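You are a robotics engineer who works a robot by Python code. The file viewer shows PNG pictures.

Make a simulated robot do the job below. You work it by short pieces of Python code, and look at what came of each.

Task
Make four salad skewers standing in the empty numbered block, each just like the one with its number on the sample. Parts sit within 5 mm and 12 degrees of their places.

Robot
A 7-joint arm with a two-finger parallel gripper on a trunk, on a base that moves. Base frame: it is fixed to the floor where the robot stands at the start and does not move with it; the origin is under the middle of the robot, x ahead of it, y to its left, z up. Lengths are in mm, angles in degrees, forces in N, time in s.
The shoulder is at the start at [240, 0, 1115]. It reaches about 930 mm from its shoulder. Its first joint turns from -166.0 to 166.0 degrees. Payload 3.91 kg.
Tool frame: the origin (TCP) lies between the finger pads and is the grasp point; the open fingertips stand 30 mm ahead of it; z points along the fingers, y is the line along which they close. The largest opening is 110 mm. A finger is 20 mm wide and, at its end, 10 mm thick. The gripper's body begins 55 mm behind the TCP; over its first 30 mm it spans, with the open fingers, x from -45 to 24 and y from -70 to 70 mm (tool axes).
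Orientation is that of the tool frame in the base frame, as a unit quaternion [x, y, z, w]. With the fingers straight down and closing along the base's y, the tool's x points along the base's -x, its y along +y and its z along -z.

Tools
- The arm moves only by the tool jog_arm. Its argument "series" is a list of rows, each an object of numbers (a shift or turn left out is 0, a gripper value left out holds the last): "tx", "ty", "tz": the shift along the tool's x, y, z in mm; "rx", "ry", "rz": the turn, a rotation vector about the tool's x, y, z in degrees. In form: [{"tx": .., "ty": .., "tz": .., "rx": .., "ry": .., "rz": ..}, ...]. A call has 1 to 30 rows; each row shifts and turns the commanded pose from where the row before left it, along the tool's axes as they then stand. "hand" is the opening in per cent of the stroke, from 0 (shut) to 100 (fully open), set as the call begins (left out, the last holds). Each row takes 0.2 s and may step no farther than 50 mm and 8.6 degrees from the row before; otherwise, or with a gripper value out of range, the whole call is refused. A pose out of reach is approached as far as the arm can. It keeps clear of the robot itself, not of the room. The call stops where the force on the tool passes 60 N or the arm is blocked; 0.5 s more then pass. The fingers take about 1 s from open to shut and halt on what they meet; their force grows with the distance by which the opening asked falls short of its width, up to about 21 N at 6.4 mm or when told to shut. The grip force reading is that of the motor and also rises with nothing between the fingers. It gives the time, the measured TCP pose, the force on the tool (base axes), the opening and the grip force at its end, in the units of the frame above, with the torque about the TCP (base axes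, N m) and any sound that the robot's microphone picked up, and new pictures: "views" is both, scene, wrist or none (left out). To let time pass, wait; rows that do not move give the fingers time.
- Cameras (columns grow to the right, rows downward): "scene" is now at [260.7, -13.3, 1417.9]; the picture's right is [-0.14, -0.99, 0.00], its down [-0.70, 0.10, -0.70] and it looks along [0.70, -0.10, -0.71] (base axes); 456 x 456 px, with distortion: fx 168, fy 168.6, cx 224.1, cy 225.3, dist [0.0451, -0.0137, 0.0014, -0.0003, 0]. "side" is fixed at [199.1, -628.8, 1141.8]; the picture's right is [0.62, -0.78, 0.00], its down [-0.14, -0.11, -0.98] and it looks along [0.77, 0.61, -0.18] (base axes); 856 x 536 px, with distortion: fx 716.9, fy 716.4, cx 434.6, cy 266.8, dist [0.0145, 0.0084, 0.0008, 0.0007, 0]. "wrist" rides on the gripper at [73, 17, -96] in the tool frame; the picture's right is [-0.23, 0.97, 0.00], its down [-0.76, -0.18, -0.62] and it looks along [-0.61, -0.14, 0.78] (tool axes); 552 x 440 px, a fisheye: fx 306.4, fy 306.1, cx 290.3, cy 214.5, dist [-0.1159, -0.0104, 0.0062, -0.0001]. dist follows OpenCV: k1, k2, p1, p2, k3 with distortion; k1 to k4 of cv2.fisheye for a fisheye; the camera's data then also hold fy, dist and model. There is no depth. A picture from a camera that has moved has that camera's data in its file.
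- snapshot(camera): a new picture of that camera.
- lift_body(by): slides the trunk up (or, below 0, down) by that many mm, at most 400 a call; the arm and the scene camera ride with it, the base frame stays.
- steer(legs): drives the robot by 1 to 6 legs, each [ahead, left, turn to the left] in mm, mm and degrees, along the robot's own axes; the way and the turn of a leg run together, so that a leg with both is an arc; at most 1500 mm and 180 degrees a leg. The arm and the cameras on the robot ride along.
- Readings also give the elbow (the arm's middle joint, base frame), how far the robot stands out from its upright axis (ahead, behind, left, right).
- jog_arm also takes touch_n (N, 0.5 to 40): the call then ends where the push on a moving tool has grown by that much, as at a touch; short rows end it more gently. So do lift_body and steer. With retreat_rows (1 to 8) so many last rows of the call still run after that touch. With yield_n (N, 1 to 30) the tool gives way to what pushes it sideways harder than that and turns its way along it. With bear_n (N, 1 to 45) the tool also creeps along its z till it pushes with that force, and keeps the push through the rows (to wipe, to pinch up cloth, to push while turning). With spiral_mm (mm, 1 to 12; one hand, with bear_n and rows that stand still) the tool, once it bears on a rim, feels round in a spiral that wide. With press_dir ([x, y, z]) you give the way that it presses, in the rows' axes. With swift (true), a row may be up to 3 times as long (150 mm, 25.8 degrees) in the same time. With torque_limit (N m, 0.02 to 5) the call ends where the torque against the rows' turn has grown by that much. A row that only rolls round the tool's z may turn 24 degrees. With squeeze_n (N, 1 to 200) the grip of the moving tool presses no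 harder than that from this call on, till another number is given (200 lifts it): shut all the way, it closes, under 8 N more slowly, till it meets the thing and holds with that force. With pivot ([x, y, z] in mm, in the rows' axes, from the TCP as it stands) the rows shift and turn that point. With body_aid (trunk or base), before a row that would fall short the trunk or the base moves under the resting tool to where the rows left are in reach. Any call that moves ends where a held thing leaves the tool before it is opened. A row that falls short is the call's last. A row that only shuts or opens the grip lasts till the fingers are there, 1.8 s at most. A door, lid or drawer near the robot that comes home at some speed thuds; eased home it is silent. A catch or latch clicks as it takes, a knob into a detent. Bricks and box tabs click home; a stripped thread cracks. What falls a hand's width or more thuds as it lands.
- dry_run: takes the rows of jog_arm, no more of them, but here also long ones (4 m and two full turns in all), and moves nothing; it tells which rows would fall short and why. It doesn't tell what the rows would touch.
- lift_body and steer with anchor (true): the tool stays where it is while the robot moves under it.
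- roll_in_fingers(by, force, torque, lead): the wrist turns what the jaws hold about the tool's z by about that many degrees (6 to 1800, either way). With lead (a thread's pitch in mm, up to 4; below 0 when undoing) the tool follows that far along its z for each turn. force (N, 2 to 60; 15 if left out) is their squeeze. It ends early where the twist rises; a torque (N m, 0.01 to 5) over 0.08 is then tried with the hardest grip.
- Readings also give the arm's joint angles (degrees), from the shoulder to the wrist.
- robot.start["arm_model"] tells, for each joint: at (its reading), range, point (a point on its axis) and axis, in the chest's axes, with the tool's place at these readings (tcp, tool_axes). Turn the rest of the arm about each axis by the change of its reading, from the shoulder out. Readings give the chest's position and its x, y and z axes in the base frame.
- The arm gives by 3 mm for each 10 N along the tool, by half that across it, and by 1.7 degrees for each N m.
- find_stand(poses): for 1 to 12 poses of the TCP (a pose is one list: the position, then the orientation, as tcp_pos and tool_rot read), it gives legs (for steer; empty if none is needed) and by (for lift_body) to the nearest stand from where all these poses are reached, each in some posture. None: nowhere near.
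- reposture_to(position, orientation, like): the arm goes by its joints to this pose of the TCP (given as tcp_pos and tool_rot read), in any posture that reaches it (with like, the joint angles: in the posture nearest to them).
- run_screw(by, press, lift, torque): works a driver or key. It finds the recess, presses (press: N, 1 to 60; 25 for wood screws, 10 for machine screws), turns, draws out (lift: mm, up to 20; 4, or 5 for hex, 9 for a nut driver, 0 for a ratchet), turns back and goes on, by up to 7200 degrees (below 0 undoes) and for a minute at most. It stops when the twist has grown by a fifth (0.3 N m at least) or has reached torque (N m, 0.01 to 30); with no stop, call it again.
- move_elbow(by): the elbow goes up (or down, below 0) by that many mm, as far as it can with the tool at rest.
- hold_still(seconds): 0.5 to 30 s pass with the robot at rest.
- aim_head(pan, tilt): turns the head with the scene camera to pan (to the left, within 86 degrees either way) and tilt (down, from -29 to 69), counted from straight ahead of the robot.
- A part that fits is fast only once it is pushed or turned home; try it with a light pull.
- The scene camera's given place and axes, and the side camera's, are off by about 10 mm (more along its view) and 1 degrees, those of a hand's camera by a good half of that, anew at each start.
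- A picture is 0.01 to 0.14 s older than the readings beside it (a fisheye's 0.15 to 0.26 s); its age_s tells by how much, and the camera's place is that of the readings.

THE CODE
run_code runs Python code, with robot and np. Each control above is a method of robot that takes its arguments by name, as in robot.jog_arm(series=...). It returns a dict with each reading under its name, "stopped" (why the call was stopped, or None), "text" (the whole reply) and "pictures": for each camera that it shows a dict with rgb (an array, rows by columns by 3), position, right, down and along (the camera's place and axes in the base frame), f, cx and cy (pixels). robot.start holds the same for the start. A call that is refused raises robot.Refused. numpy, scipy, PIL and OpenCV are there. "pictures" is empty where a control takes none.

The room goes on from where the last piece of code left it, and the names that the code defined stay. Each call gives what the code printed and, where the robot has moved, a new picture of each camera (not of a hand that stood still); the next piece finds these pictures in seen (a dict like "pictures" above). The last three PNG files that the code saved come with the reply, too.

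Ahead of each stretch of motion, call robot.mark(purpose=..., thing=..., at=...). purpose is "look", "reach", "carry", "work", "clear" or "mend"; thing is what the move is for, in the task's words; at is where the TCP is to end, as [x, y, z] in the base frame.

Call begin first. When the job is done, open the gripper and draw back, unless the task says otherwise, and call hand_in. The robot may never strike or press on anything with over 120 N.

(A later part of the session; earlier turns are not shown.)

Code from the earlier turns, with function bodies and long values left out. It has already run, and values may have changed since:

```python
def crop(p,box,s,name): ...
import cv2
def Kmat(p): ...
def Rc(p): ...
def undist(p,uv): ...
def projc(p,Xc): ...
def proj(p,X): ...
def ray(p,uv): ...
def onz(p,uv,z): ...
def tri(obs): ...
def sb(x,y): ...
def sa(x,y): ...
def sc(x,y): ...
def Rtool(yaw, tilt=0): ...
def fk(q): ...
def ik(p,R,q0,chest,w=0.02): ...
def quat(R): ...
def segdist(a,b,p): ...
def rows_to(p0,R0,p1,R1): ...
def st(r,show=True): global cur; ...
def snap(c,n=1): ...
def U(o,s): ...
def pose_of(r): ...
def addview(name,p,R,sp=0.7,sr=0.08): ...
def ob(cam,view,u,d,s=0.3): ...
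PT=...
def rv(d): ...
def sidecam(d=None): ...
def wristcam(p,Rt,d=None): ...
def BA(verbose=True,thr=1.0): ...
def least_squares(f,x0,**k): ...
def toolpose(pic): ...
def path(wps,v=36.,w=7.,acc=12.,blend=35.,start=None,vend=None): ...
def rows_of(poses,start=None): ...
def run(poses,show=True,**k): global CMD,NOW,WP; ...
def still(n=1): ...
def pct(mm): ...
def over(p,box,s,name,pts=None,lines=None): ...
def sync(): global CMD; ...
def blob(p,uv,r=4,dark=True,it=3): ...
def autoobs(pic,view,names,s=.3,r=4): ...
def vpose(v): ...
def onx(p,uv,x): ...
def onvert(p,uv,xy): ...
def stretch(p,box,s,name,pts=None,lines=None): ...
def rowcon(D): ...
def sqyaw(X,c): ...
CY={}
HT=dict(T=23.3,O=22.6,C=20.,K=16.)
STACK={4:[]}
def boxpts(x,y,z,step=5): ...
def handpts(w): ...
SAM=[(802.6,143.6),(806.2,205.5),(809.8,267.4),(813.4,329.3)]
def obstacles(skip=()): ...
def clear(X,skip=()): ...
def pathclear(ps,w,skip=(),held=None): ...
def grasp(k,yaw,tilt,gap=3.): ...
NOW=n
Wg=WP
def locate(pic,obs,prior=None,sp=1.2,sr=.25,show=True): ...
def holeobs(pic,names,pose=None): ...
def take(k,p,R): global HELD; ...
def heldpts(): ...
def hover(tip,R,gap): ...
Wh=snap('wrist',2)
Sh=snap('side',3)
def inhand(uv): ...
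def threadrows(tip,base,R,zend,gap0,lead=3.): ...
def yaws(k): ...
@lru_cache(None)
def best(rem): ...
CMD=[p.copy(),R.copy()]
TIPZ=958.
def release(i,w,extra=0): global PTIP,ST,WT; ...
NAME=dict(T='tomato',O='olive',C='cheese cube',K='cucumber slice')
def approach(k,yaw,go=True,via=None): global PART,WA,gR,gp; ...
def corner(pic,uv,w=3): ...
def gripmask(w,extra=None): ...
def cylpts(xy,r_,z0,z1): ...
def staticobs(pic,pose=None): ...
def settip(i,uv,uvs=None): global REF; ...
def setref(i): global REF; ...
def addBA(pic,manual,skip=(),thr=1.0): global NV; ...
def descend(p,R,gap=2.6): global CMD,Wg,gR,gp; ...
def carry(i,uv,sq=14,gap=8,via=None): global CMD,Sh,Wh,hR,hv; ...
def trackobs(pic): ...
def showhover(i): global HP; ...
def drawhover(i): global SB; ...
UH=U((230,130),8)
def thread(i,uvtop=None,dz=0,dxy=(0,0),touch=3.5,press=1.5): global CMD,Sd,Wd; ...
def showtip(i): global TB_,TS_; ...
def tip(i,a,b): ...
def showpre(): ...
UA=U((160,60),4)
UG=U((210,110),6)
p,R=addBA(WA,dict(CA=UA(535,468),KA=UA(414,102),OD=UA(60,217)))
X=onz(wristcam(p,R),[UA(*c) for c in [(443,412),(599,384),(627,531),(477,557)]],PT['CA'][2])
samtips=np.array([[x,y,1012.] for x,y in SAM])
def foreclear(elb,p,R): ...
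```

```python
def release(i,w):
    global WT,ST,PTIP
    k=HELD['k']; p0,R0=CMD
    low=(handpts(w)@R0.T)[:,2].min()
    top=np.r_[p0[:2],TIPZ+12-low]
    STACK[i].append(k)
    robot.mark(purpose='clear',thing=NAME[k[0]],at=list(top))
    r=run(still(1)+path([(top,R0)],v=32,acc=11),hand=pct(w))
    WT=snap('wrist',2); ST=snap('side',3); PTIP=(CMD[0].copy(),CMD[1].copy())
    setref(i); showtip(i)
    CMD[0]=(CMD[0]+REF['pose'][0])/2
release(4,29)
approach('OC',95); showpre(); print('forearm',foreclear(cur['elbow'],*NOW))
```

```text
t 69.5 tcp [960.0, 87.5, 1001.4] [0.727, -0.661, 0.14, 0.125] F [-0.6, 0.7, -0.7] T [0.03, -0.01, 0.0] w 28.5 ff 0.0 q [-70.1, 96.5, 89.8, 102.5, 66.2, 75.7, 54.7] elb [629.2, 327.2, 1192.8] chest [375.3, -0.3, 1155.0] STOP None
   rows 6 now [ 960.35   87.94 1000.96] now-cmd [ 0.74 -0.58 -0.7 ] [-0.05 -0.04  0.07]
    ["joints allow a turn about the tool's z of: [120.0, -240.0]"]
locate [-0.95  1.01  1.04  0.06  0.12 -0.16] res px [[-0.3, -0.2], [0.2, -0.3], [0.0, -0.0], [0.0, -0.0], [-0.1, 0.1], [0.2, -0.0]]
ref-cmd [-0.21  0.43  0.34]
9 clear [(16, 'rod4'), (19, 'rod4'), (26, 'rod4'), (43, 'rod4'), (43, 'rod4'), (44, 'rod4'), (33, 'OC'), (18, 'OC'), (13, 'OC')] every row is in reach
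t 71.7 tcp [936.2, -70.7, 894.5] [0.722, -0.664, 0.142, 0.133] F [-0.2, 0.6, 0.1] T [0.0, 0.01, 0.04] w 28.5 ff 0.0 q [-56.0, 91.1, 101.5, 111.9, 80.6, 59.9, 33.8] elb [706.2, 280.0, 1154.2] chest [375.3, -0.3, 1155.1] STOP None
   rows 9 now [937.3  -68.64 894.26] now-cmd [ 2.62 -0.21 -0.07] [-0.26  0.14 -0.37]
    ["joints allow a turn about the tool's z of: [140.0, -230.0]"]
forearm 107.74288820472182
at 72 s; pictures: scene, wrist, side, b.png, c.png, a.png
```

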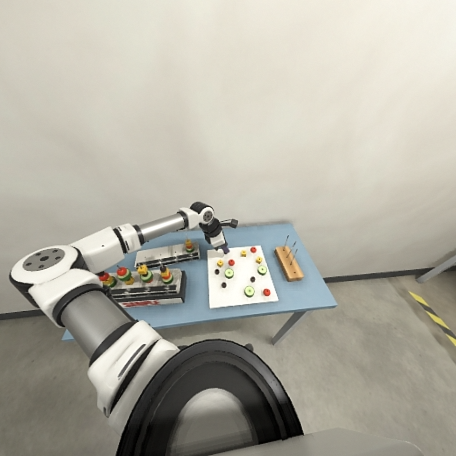

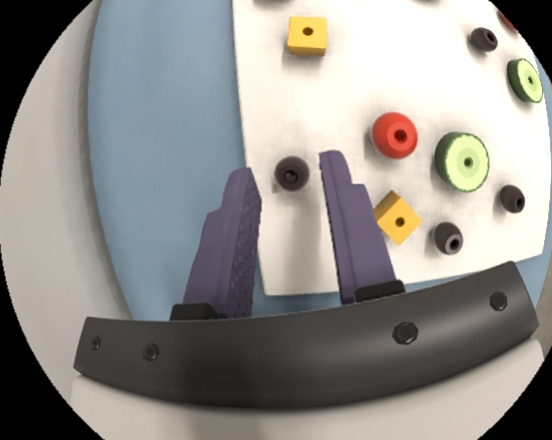

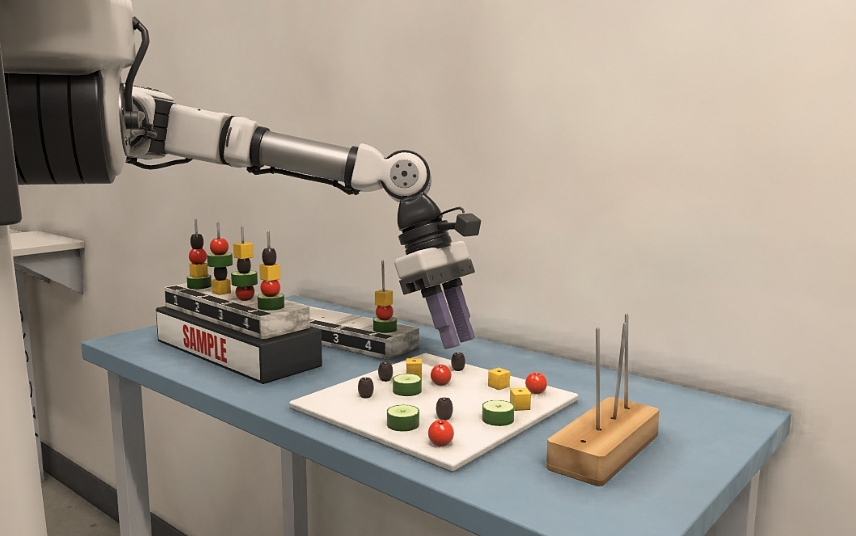

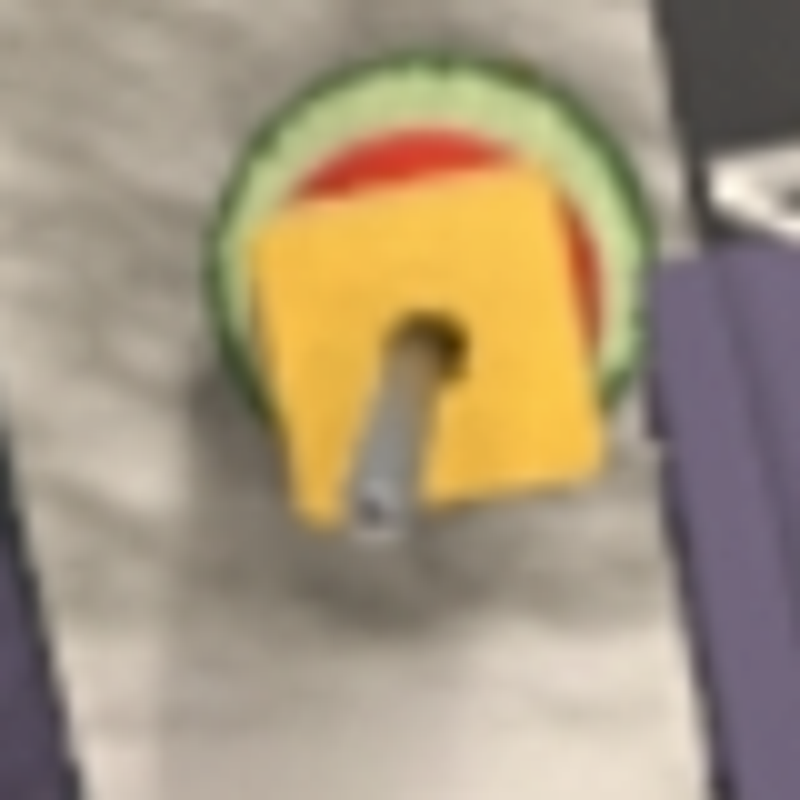

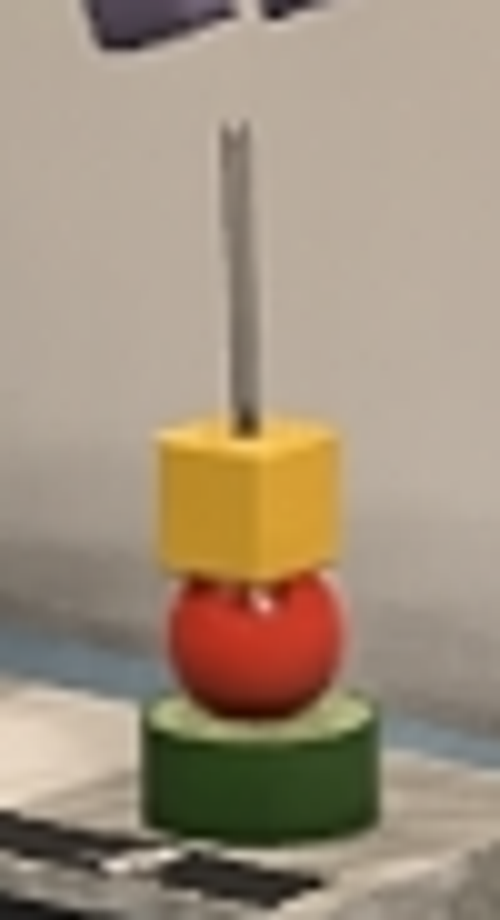

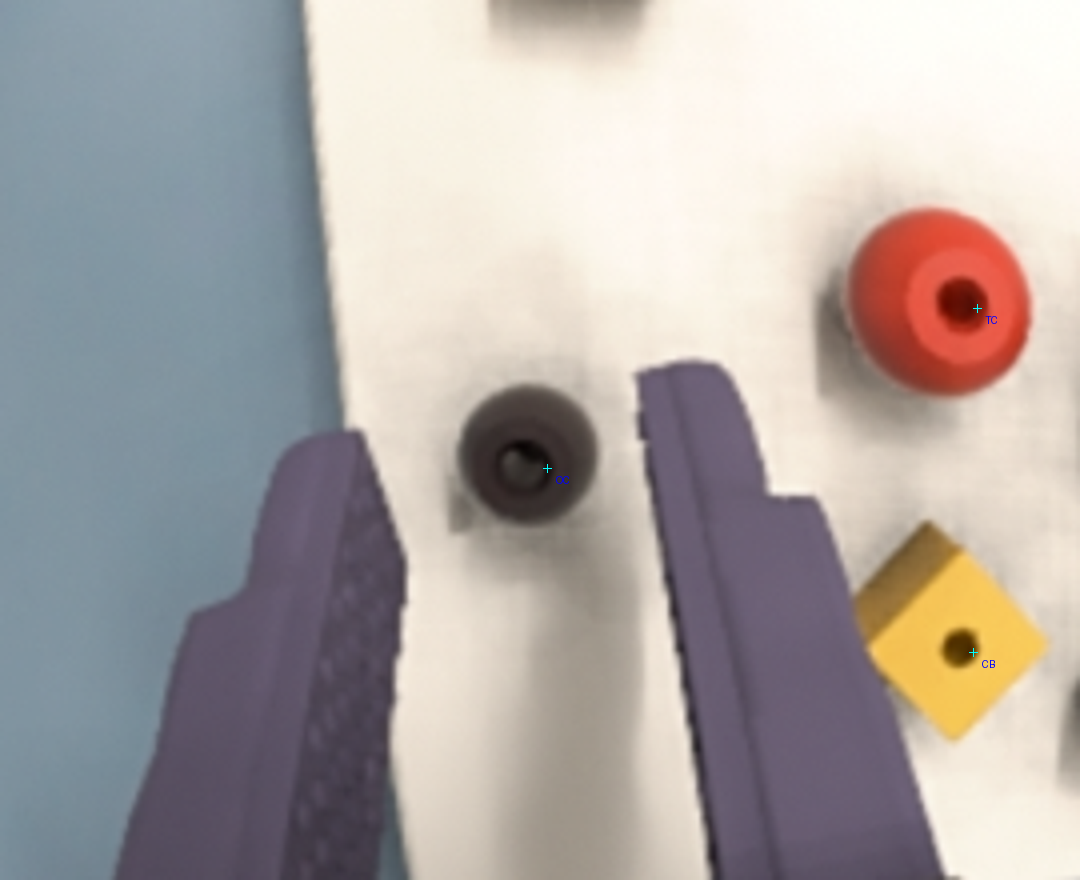

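```python
tip(4,(377,508),(234,122))
X=onz(wristcam(*REF['pose']),[U(TB_[:2],10)(*c) for c in [(247,240),(556,178),(608,478),(300,532)]],910); print('cube on 4',sqyaw(X,X.mean(0)))
p,R=addBA(WA,dict(OC=UA(522,466),TC=UA(962,303),CB=UA(960,648)))
X=onz(wristcam(p,R),[UA(*c) for c in [(963,548),(1049,645),(955,743),(867,651)]],PT['CB'][2]); print('CB',sqyaw(X,X.mean(0)))
descend(p,R,3.2)
```

```text
tip [960.13  80.47 957.5 ] lean [ -1.06   2.58 105.98] side res px [ 0.56 -0.15]
cube on 4 (np.float64(4.332965661087725), array([20.05, 20.77, 20.29, 20.66]))
v12 [-1.42  0.59  1.08 -0.14  0.08  0.07] wristcal [-2.38 -1.48  8.29 -0.02  0.78 -0.12] {'OA': [-0.1, 0.5], 'OB': [0.1, -0.2], 'KB': [-0.1, 0.2], 'CC': [-0.1, -0.2], 'OD': [0.0, -0.5], 'OC': [0.2, 0.1], 'TC': [0.0, 0.1], 'CB': [-0.1, -0.1]}
CB (np.float64(41.20558443282128), array([19.81, 19.4 , 19.81, 19.21]))
clear (np.float64(4.8), 'OC')
t 73.1 tcp [936.2, -69.8, 864.1] [0.725, -0.662, 0.14, 0.128] F [0.2, 1.1, 0.3] T [0.01, -0.04, -0.04] w 28.5 ff 0.1 q [-55.4, 89.3, 104.7, 111.2, 83.9, 57.7, 33.2] elb [707.1, 276.2, 1140.9] chest [375.3, -0.2, 1155.1] STOP None
   rows 5 now [935.68 -68.9  864.71] now-cmd [-0.68 -0.75  0.64] [ 0.1  -0.01  0.04]
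    ["joints allow a turn about the tool's z of: [140.0, -240.0]"]
at 73 s; pictures: scene, wrist, side, a.png
```

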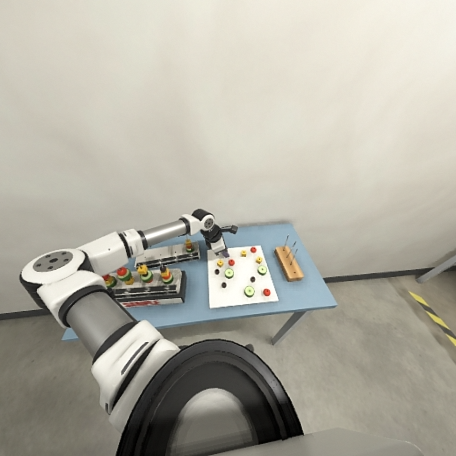

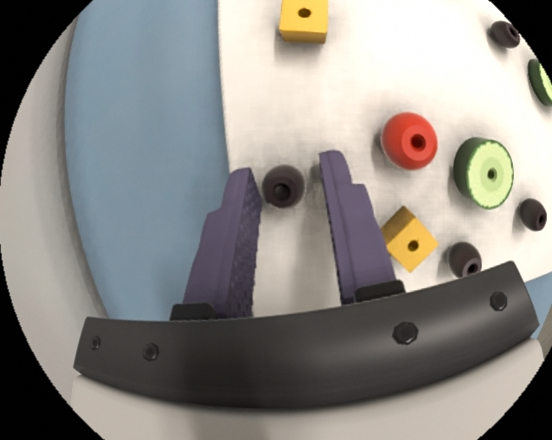

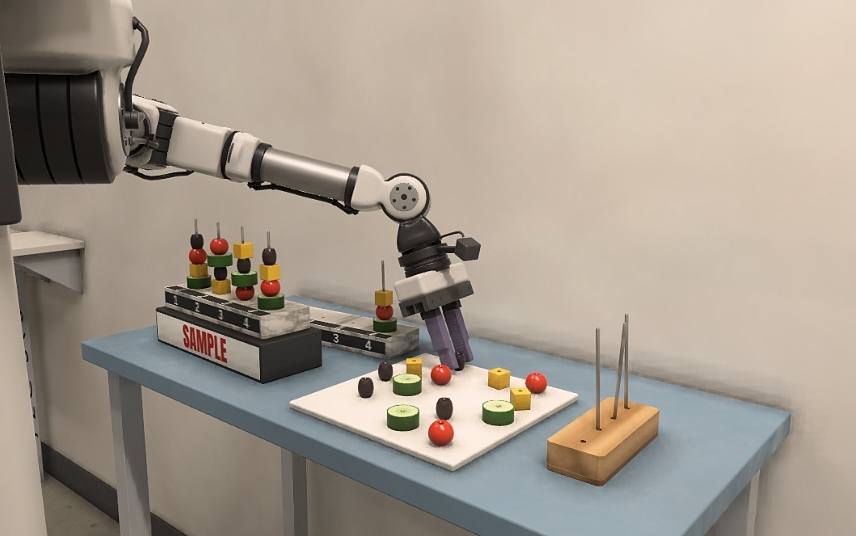

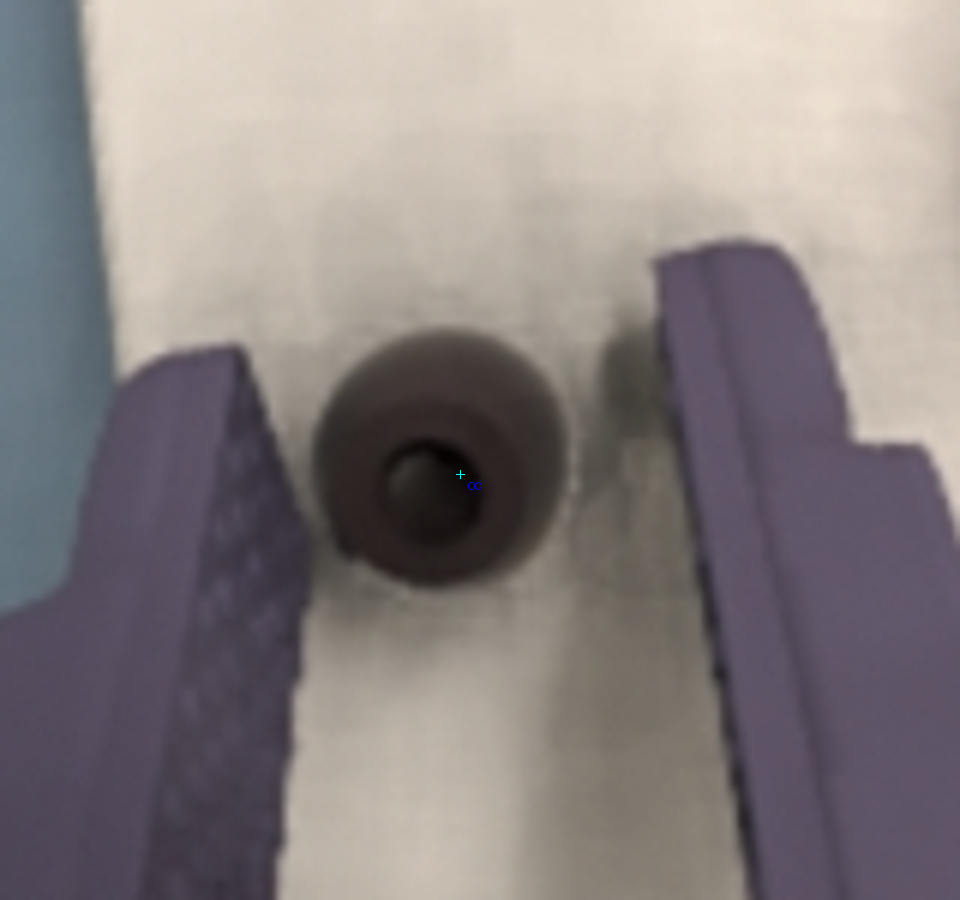

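```python
CY['CB']=41.2-90
def centre(uv):
    global CMD,Wg
    k,yaw=PART
    o=[x for x in staticobs(Wg) if x[0] is not PT[k]]+[(PT[k],np.array(uv),.3)]
    p,R=locate(Wg,o,sp=1.6); c=R.T@(PT[k]-[0,0,HT[k[0]]/2]-p); print('centre in tool',c)
    CMD=[p.copy(),R.copy()]; q=p+R[:,1]*c[1]
    robot.mark(purpose='reach',thing=NAME[k[0]],at=list(q))
    run([(q,R)]*2); W0=Wg; Wg=snap('wrist',2)
    # follow the part's picture to its new place
    g0=cv2.cvtColor(W0['rgb'],cv2.COLOR_RGB2GRAY); g1=cv2.cvtColor(Wg['rgb'],cv2.COLOR_RGB2GRAY)
    c1,_,_=cv2.calcOpticalFlowPyrLK(g0,g1,np.array([uv],np.float32),None,winSize=(31,31),maxLevel=1)
    print('moved px',c1[0]-uv); return c1[0].astype(float)
uv=centre(UG(431,491))
carry(4,uv)
```

```text
locate [-1.44 -0.31 -0.11  0.02  0.11  0.02] res px [[-0.1, 0.3], [0.0, -0.0], [0.2, 0.2], [0.1, 0.0], [-0.1, 0.0], [0.1, -0.1]]
centre in tool [-0.94 -2.23 25.47]
t 73.6 tcp [937.0, -69.5, 863.9] [0.725, -0.662, 0.14, 0.128] F [0.2, 0.3, -0.5] T [-0.03, -0.02, 0.0] w 28.5 ff 0.0 q [-55.2, 89.3, 104.7, 110.8, 83.8, 57.8, 33.3] elb [708.1, 278.4, 1141.7] chest [375.3, -0.3, 1155.0] STOP None
   rows 2 now [936.48 -67.97 864.31] now-cmd [ 0.02  1.05 -0.29] [0.04 0.02 0.05]
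    ["joints allow a turn about the tool's z of: [130.0, -240.0]"]
moved px [1.79 0.07]
locate [-1.39 -1.13 -0.96 -0.03  0.    0.01] res px [[-0.1, -0.0], [0.2, 0.1], [0.1, -0.2], [0.0, 0.0]]
grasp off [-1.26 -0.94 -0.72]
top in tool [ 3.77 -1.34 13.84] axis [ 0.37  0.   -0.93]
11 clear [(17, 'CB'), (21, 'CB'), (27, 'TC'), (35, 'CB'), (48, 'rod4'), (44, 'rod4'), (50, 'rod4'), (33, 'rod4'), (21, 'rod4'), (14, 'rod4'), (8, 'rod4')] every row is in reach
t 77.0 tcp [963.8, 88.5, 999.4] [0.723, -0.663, 0.144, 0.128] F [0.4, -0.2, 0.1] T [-0.01, 0.02, -0.01] w 18.1 ff 12.4 q [-69.9, 95.9, 89.7, 101.6, 66.1, 75.9, 55.8] elb [630.9, 324.1, 1191.7] chest [375.3, -0.2, 1155.1] STOP None
   rows 12 now [ 962.71   90.88 1000.38] now-cmd [3.36 1.71 0.36] [-0.11 -0.38  0.05]
    ["joints allow a turn about the tool's z of: [120.0, -240.0]"]
locate [-0.35  0.39  2.76 -0.11  0.15 -0.05] res px [[0.2, -0.5], [0.2, -0.2], [0.1, -0.0], [-0.1, 0.1]]
tracked 43 of 55 med 0.21 tip-bot by holes [ -3.15  -1.98 -11.66] by tracking [ -3.44  -2.01 -12.27] rot [-0.15  0.03  0.01]
at 77 s; pictures: scene, wrist, side, a.png, b.png
```

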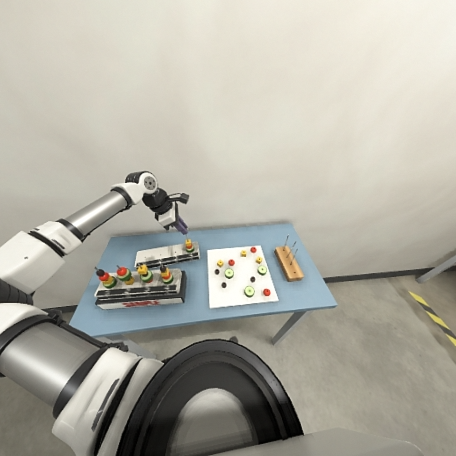

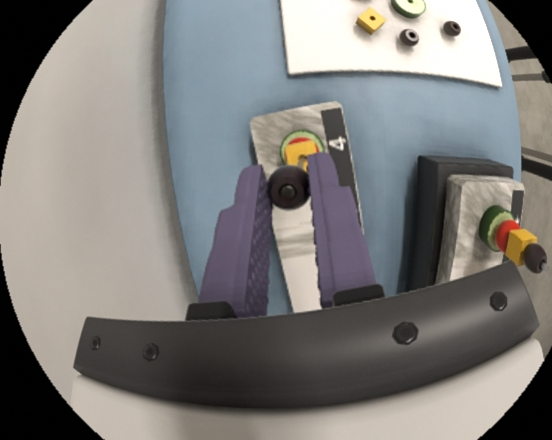

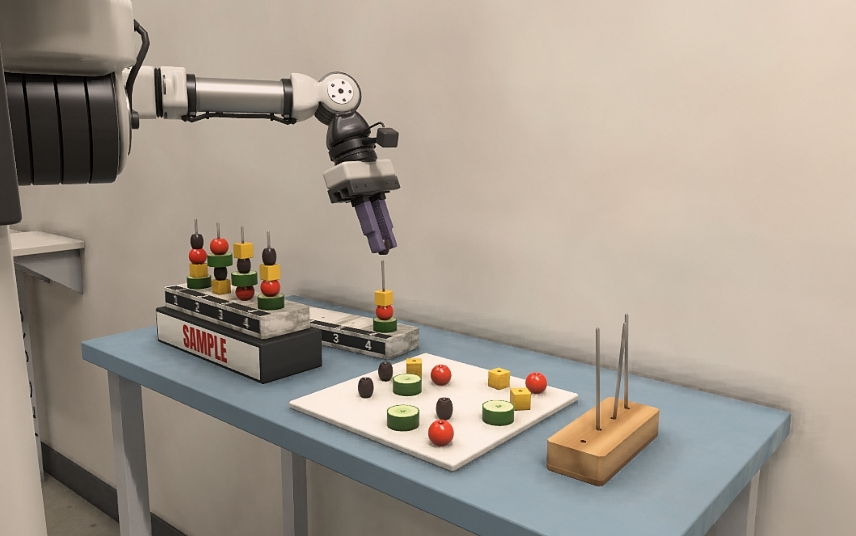

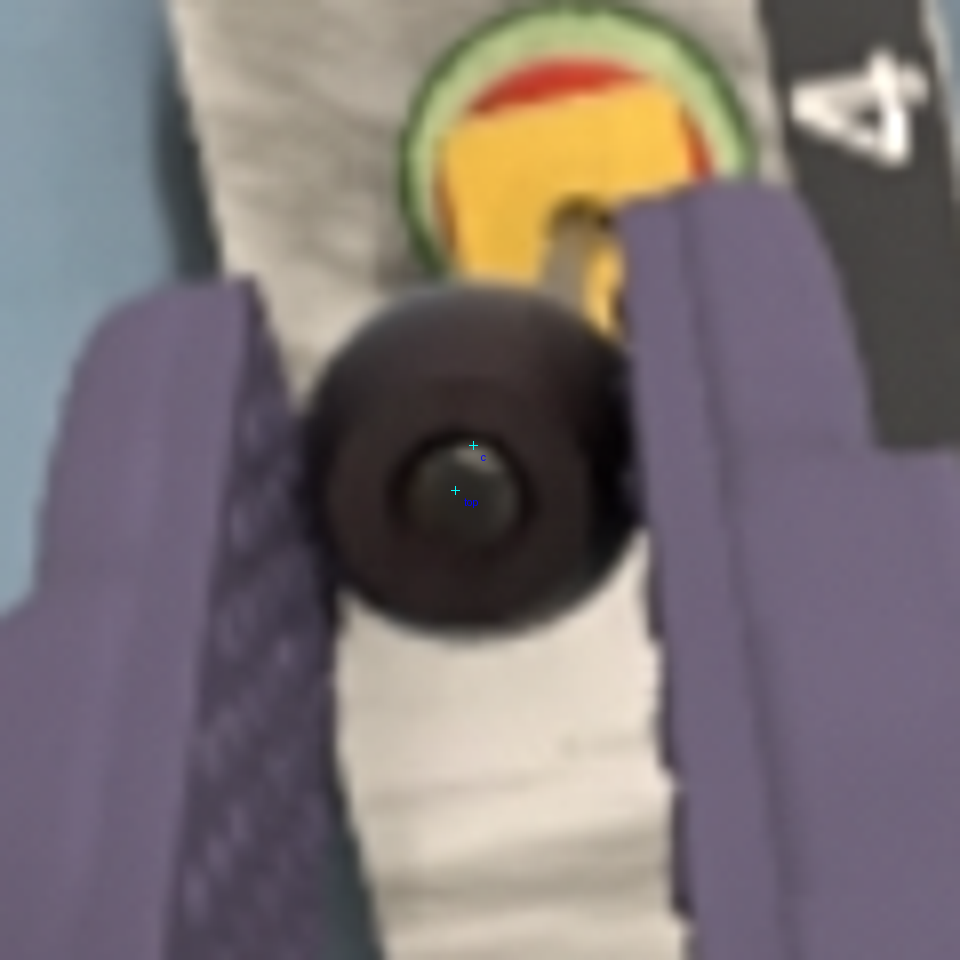

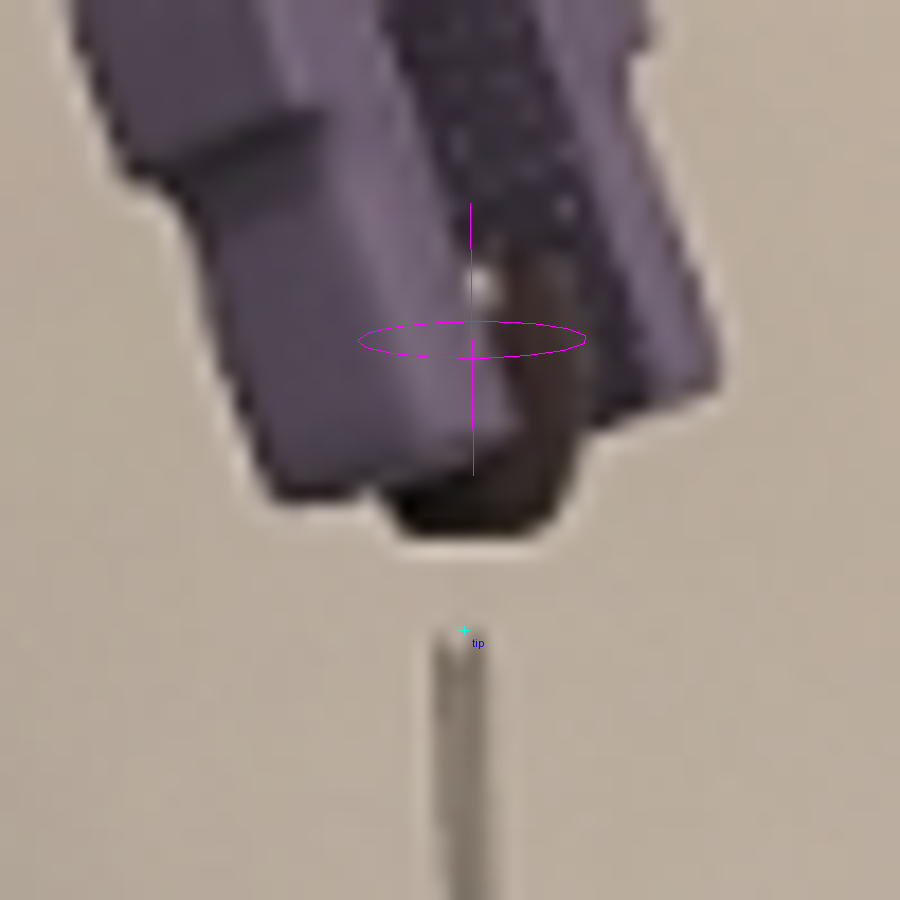

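```python
def closein(i,uvtop=None,dz=-3,dxy=(0,0),gap=3.):
    global CMD,Wh,Sh
    if uvtop is not None: HELD['top']=inhand(UH(*uvtop))
    p,R=HP; CMD=[p+[dxy[0],dxy[1],dz],R.copy()]
    q=hover(PT['p%d'%i]+[0,0,.5],hR,gap); print('step',q-CMD[0])
    robot.mark(purpose='carry',thing=NAME[HELD['k'][0]],at=list(q))
    run([(np.r_[q[:2],(q[2]+CMD[0][2])/2],hR),(q,hR),(q,hR)])
    Wh=snap('wrist',2);Sh=snap('side',3); showhover(i)
closein(4,(462,497),dz=-3.8)
```

```text
top in tool [ 3.41  0.25 13.69] was [ 3.77  0.02 13.84]
step [-3.2  -2.47 -4.95]
t 77.7 tcp [959.7, 87.4, 995.3] [0.724, -0.662, 0.144, 0.128] F [-0.4, 0.3, -0.5] T [0.01, 0.04, -0.06] w 18.1 ff 12.1 q [-70.3, 95.7, 90.1, 102.6, 66.6, 75.2, 55.3] elb [630.6, 322.8, 1190.5] chest [375.3, -0.2, 1155.0] STOP None
   rows 3 now [959.1   88.56 995.92] now-cmd [-0.51 -0.24  0.9 ] [-0.03 -0.36  0.17]
    ["joints allow a turn about the tool's z of: [120.0, -240.0]"]
locate [-0.01  0.32  1.37 -0.06  0.05 -0.02] res px [[-0.1, -0.1], [0.1, -0.2], [0.1, -0.1], [-0.1, 0.1]]
tracked 45 of 59 med 0.29 tip-bot by holes [ 0.31 -0.03 -5.78] by tracking [ 0.09 -0.1  -6.3 ] rot [-0.15 -0.26  0.03]
at 78 s; pictures: scene, wrist, side, a.png, b.png
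```

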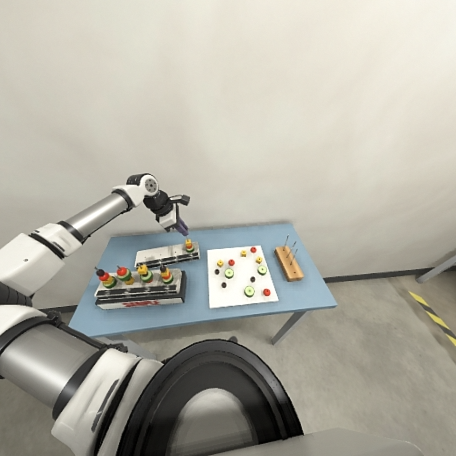

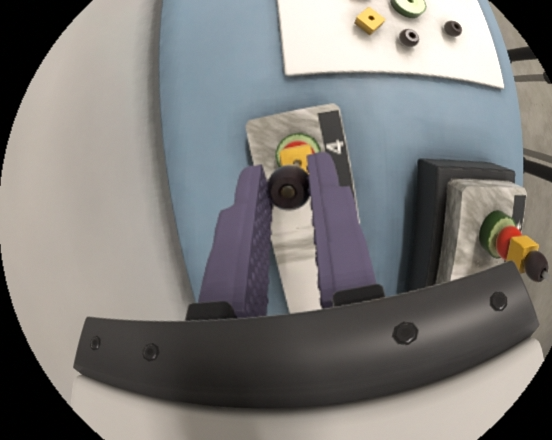

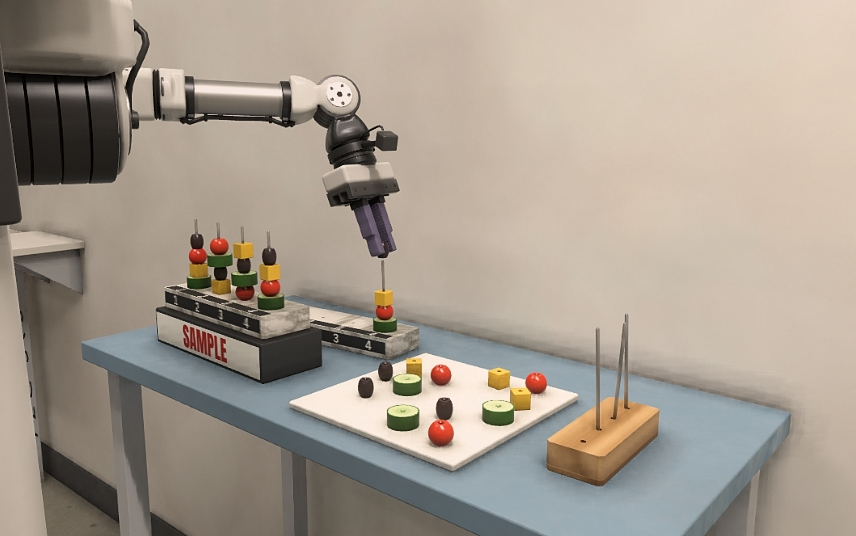

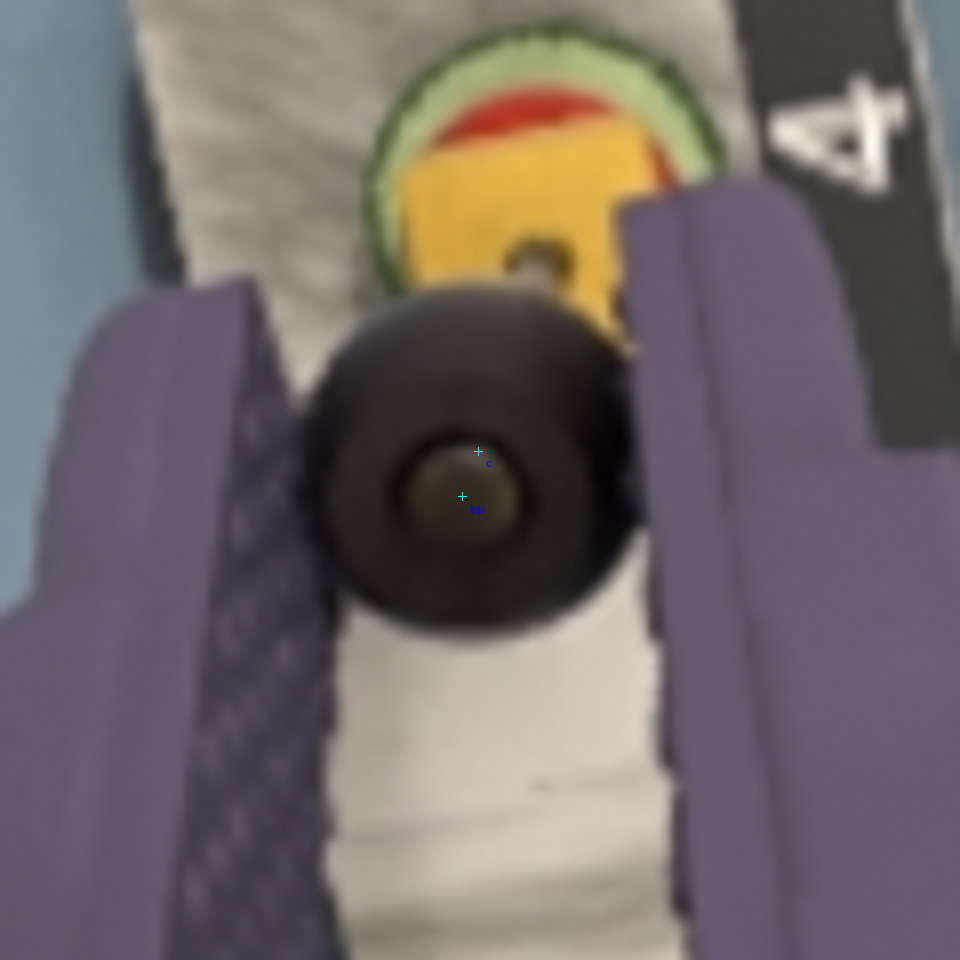

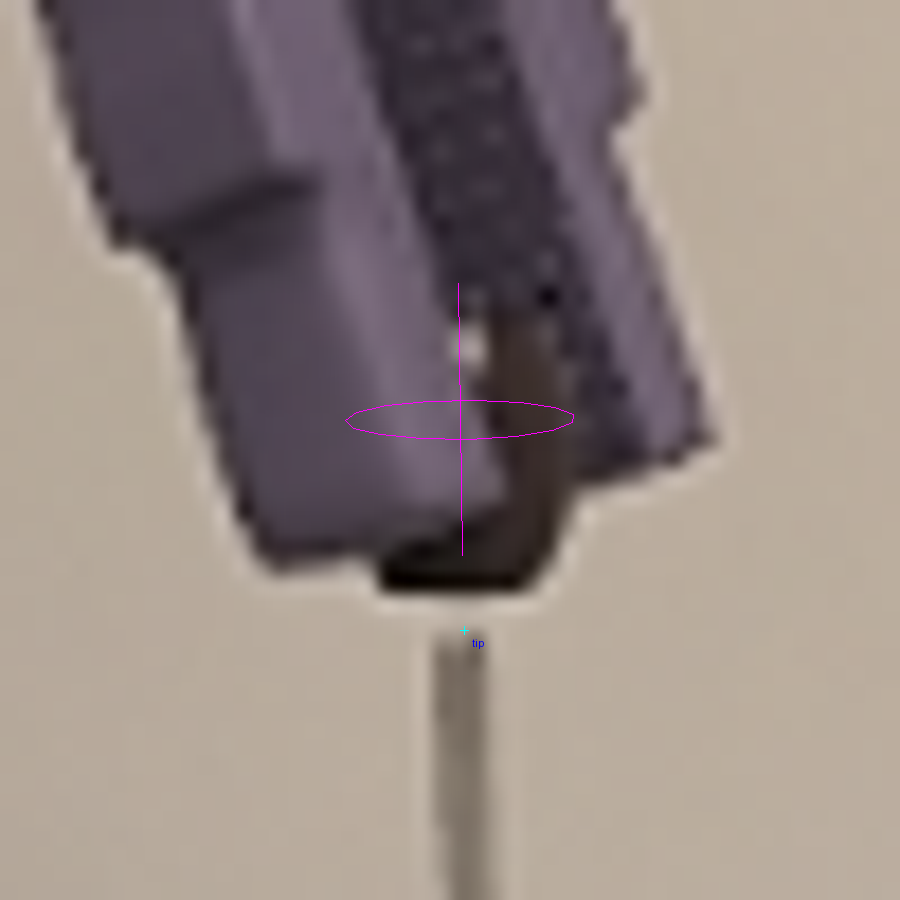

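```python
_tr=threadrows
def threadrows(tip,base,R,zend,gap0): return _tr(tip,base,R,zend,gap0,lead=min(3,gap0-2.2))
HT['T']=22.8
thread(4,dz=-2.6)
```

```text
tip-bot [ 0.09 -0.1  -3.2 ]
13 (np.float64(64.1), 'sam4')
t 81.7 tcp [960.0, 85.3, 943.1] [0.725, -0.663, 0.138, 0.127] F [-0.2, -0.5, 0.7] T [-0.03, 0.02, 0.02] w 18.1 ff 12.0 q [-69.7, 92.4, 94.7, 102.7, 70.9, 72.0, 55.7] elb [631.8, 326.4, 1170.5] chest [375.2, -0.3, 1155.0] STOP stopped in row 13: the force on the tool changed by as much as was asked; the commanded pose now lies on the row's line, as far along as the tool got
   rows 13 now [960.04  86.99 944.92] now-cmd [-0.04 -0.98  1.6 ] [0.47 0.01 0.18]
    ["joints allow a turn about the tool's z of: [120.0, -250.0]", "stopped in row 13: the force on the tool changed by as much as was asked; the commanded pose now lies on the row's line, as far along as the tool got"]
bottom z by reading 910.8315537526986 stack top 910.8
at 82 s; pictures: scene, wrist, side, a.png, b.png
```

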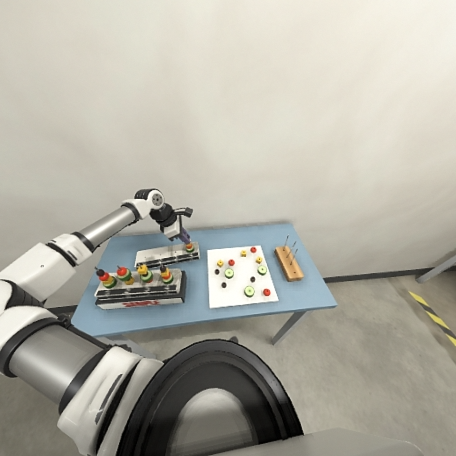

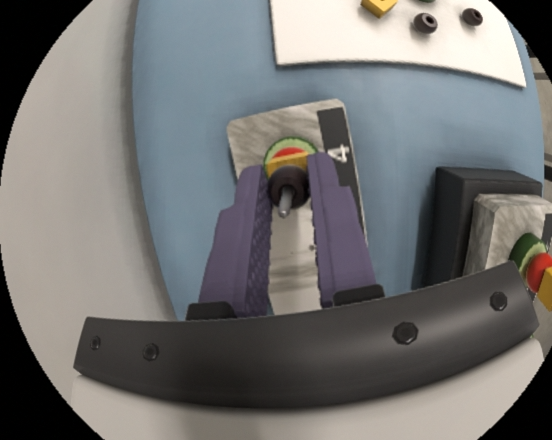

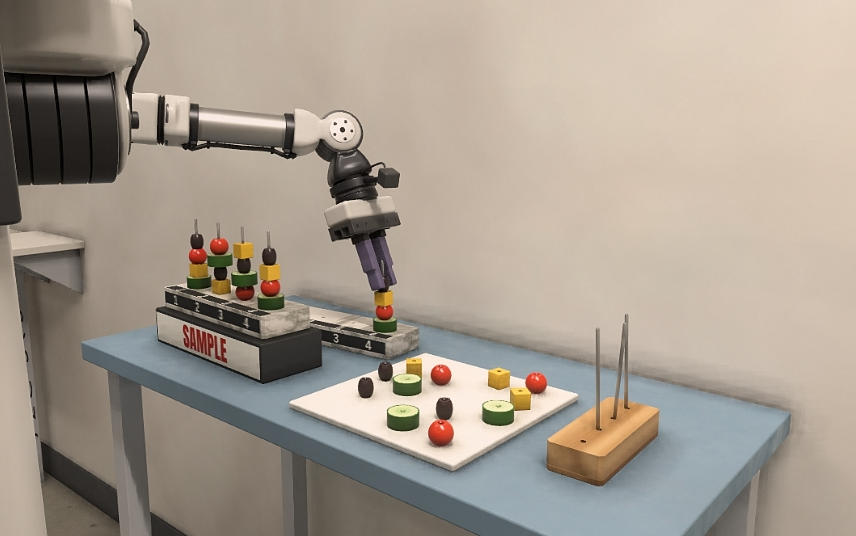

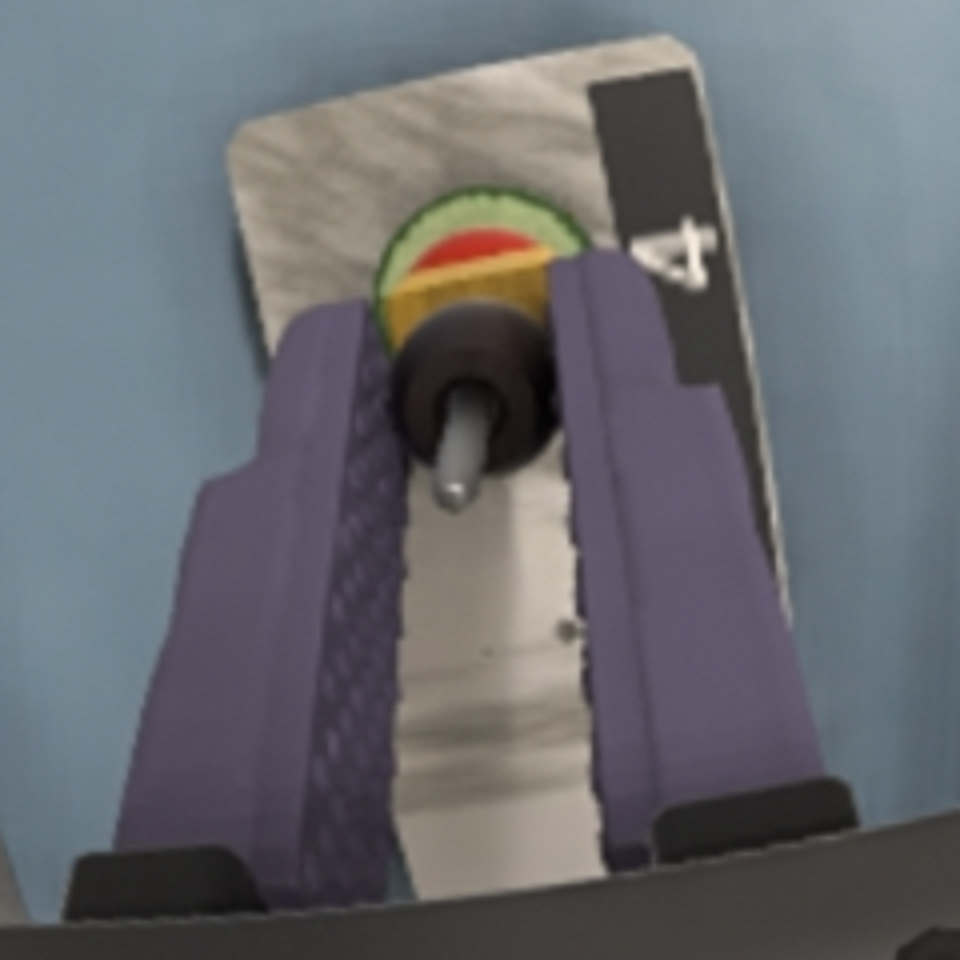

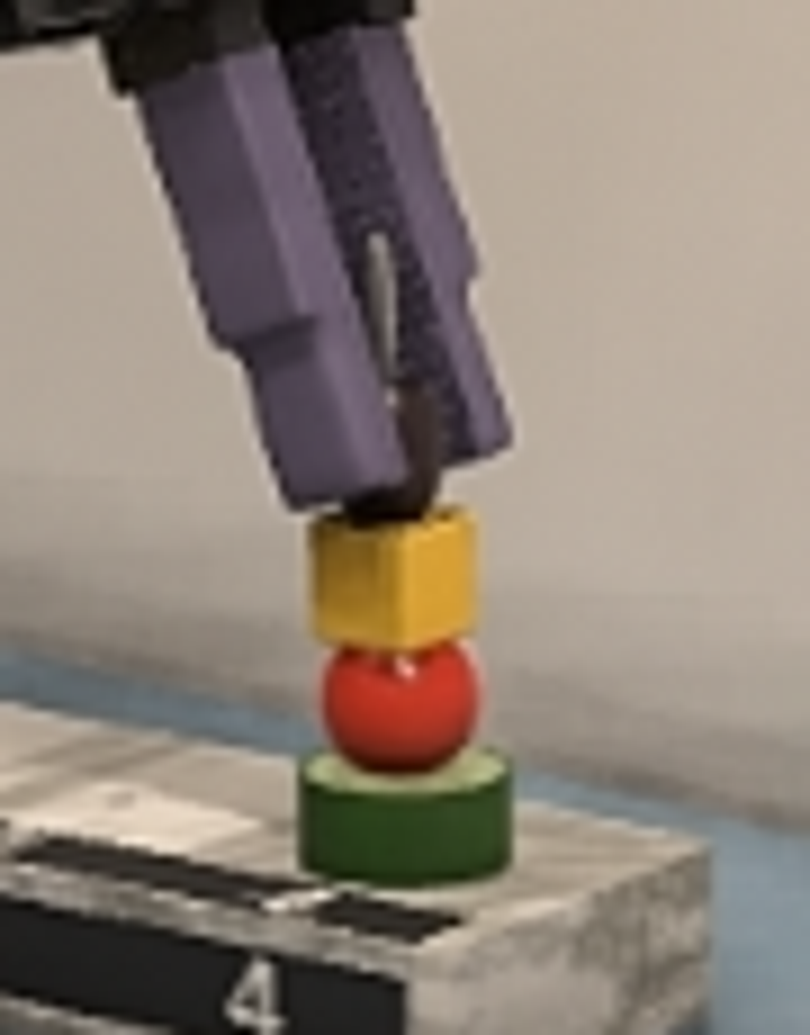

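```python
release(4,30)
def approach_rod(j):
    global WA,SA,ROD
    ROD=j; p0,R0=CMD; R1=Rtool(0)
    tgt=np.array([(PT['t%d'%j][0]+PT['r%d'%j][0])/2,PT['r%d'%j][1],1003.])
    via=[(p0+[-3,-40,4],R0)] if p0[1]<110 else [(np.array([PT['h4'][0]-8,70,p0[2]+8]),R0)]
    ps=path(via+[(tgt+[4,14,18],R1),(tgt,R1)],v=44,w=8.3,blend=[30,12])
    cl=pathclear(ps,32); dr=robot.dry_run(series=rows_of(ps))['text']
    print(len(ps),'clear',[(int(a),b) for a,b in cl],dr); assert min(cl)[0]>5 and dr=='every row is in reach'
    robot.mark(purpose='reach',thing='skewer',at=list(tgt+[0,0,-58]))
    run(ps,hand=pct(30)); WA=snap('wrist',2); SA=snap('side',2)
    wc=wristcam(*NOW); over(WA,(220,40,370,300),4,'a.png',{k:proj(wc,PT[k])[0] for k in PT if k[0] in 'tr'})
approach_rod(2)
```

```text
t 83.7 tcp [959.1, 87.3, 1003.7] [0.725, -0.663, 0.138, 0.127] F [-0.2, 0.3, 0.4] T [0.0, -0.01, 0.01] w 30.2 ff 0.1 q [-70.1, 96.4, 89.4, 102.6, 66.1, 76.3, 54.8] elb [629.0, 326.3, 1194.9] chest [375.2, -0.2, 1155.1] STOP None
   rows 6 now [ 958.54   88.14 1002.59] now-cmd [-1.51  1.16  1.  ] [-0.06 -0.02 -0.09]
    ["joints allow a turn about the tool's z of: [120.0, -240.0]"]
locate [-0.68 -0.05 -0.01  0.09 -0.02 -0.12] res px [[-0.5, -0.2], [-0.2, -0.1], [-0.1, 0.1], [-0.2, -0.1], [0.1, 0.2], [0.3, -0.3]]
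ref-cmd [-2.18  1.11  0.99]
17 clear [(16, 'rod4'), (23, 'rod4'), (33, 'rod4'), (53, 'rod4'), (83, 'rod4'), (103, 'wall'), (109, 'wall'), (116, 'wall'), (125, 'wall'), (120, 't4'), (95, 't4'), (71, 't3'), (46, 't2'), (33, 't2'), (32, 't2'), (23, 't2'), (17, 't2')] every row is in reach
t 87.5 tcp [835.4, -332.2, 1004.7] [0.0, 1.0, -0.001, 0.002] F [-0.1, 0.4, 0.0] T [-0.01, 0.01, 0.02] w 30.2 ff 0.1 q [-10.1, 102.8, 91.7, 105.2, 78.2, 84.8, 85.8] elb [828.2, 26.1, 1233.3] chest [375.2, -0.2, 1155.1] STOP None
   rows 17 now [ 835.17 -332.26 1005.26] now-cmd [-0.03 -0.38  2.26] [-0.32 -0.29 -0.03]
    ["joints allow a turn about the tool's z of: [80.0, -260.0]"]
at 88 s; pictures: scene, wrist, side, b.png, c.png, a.png
```

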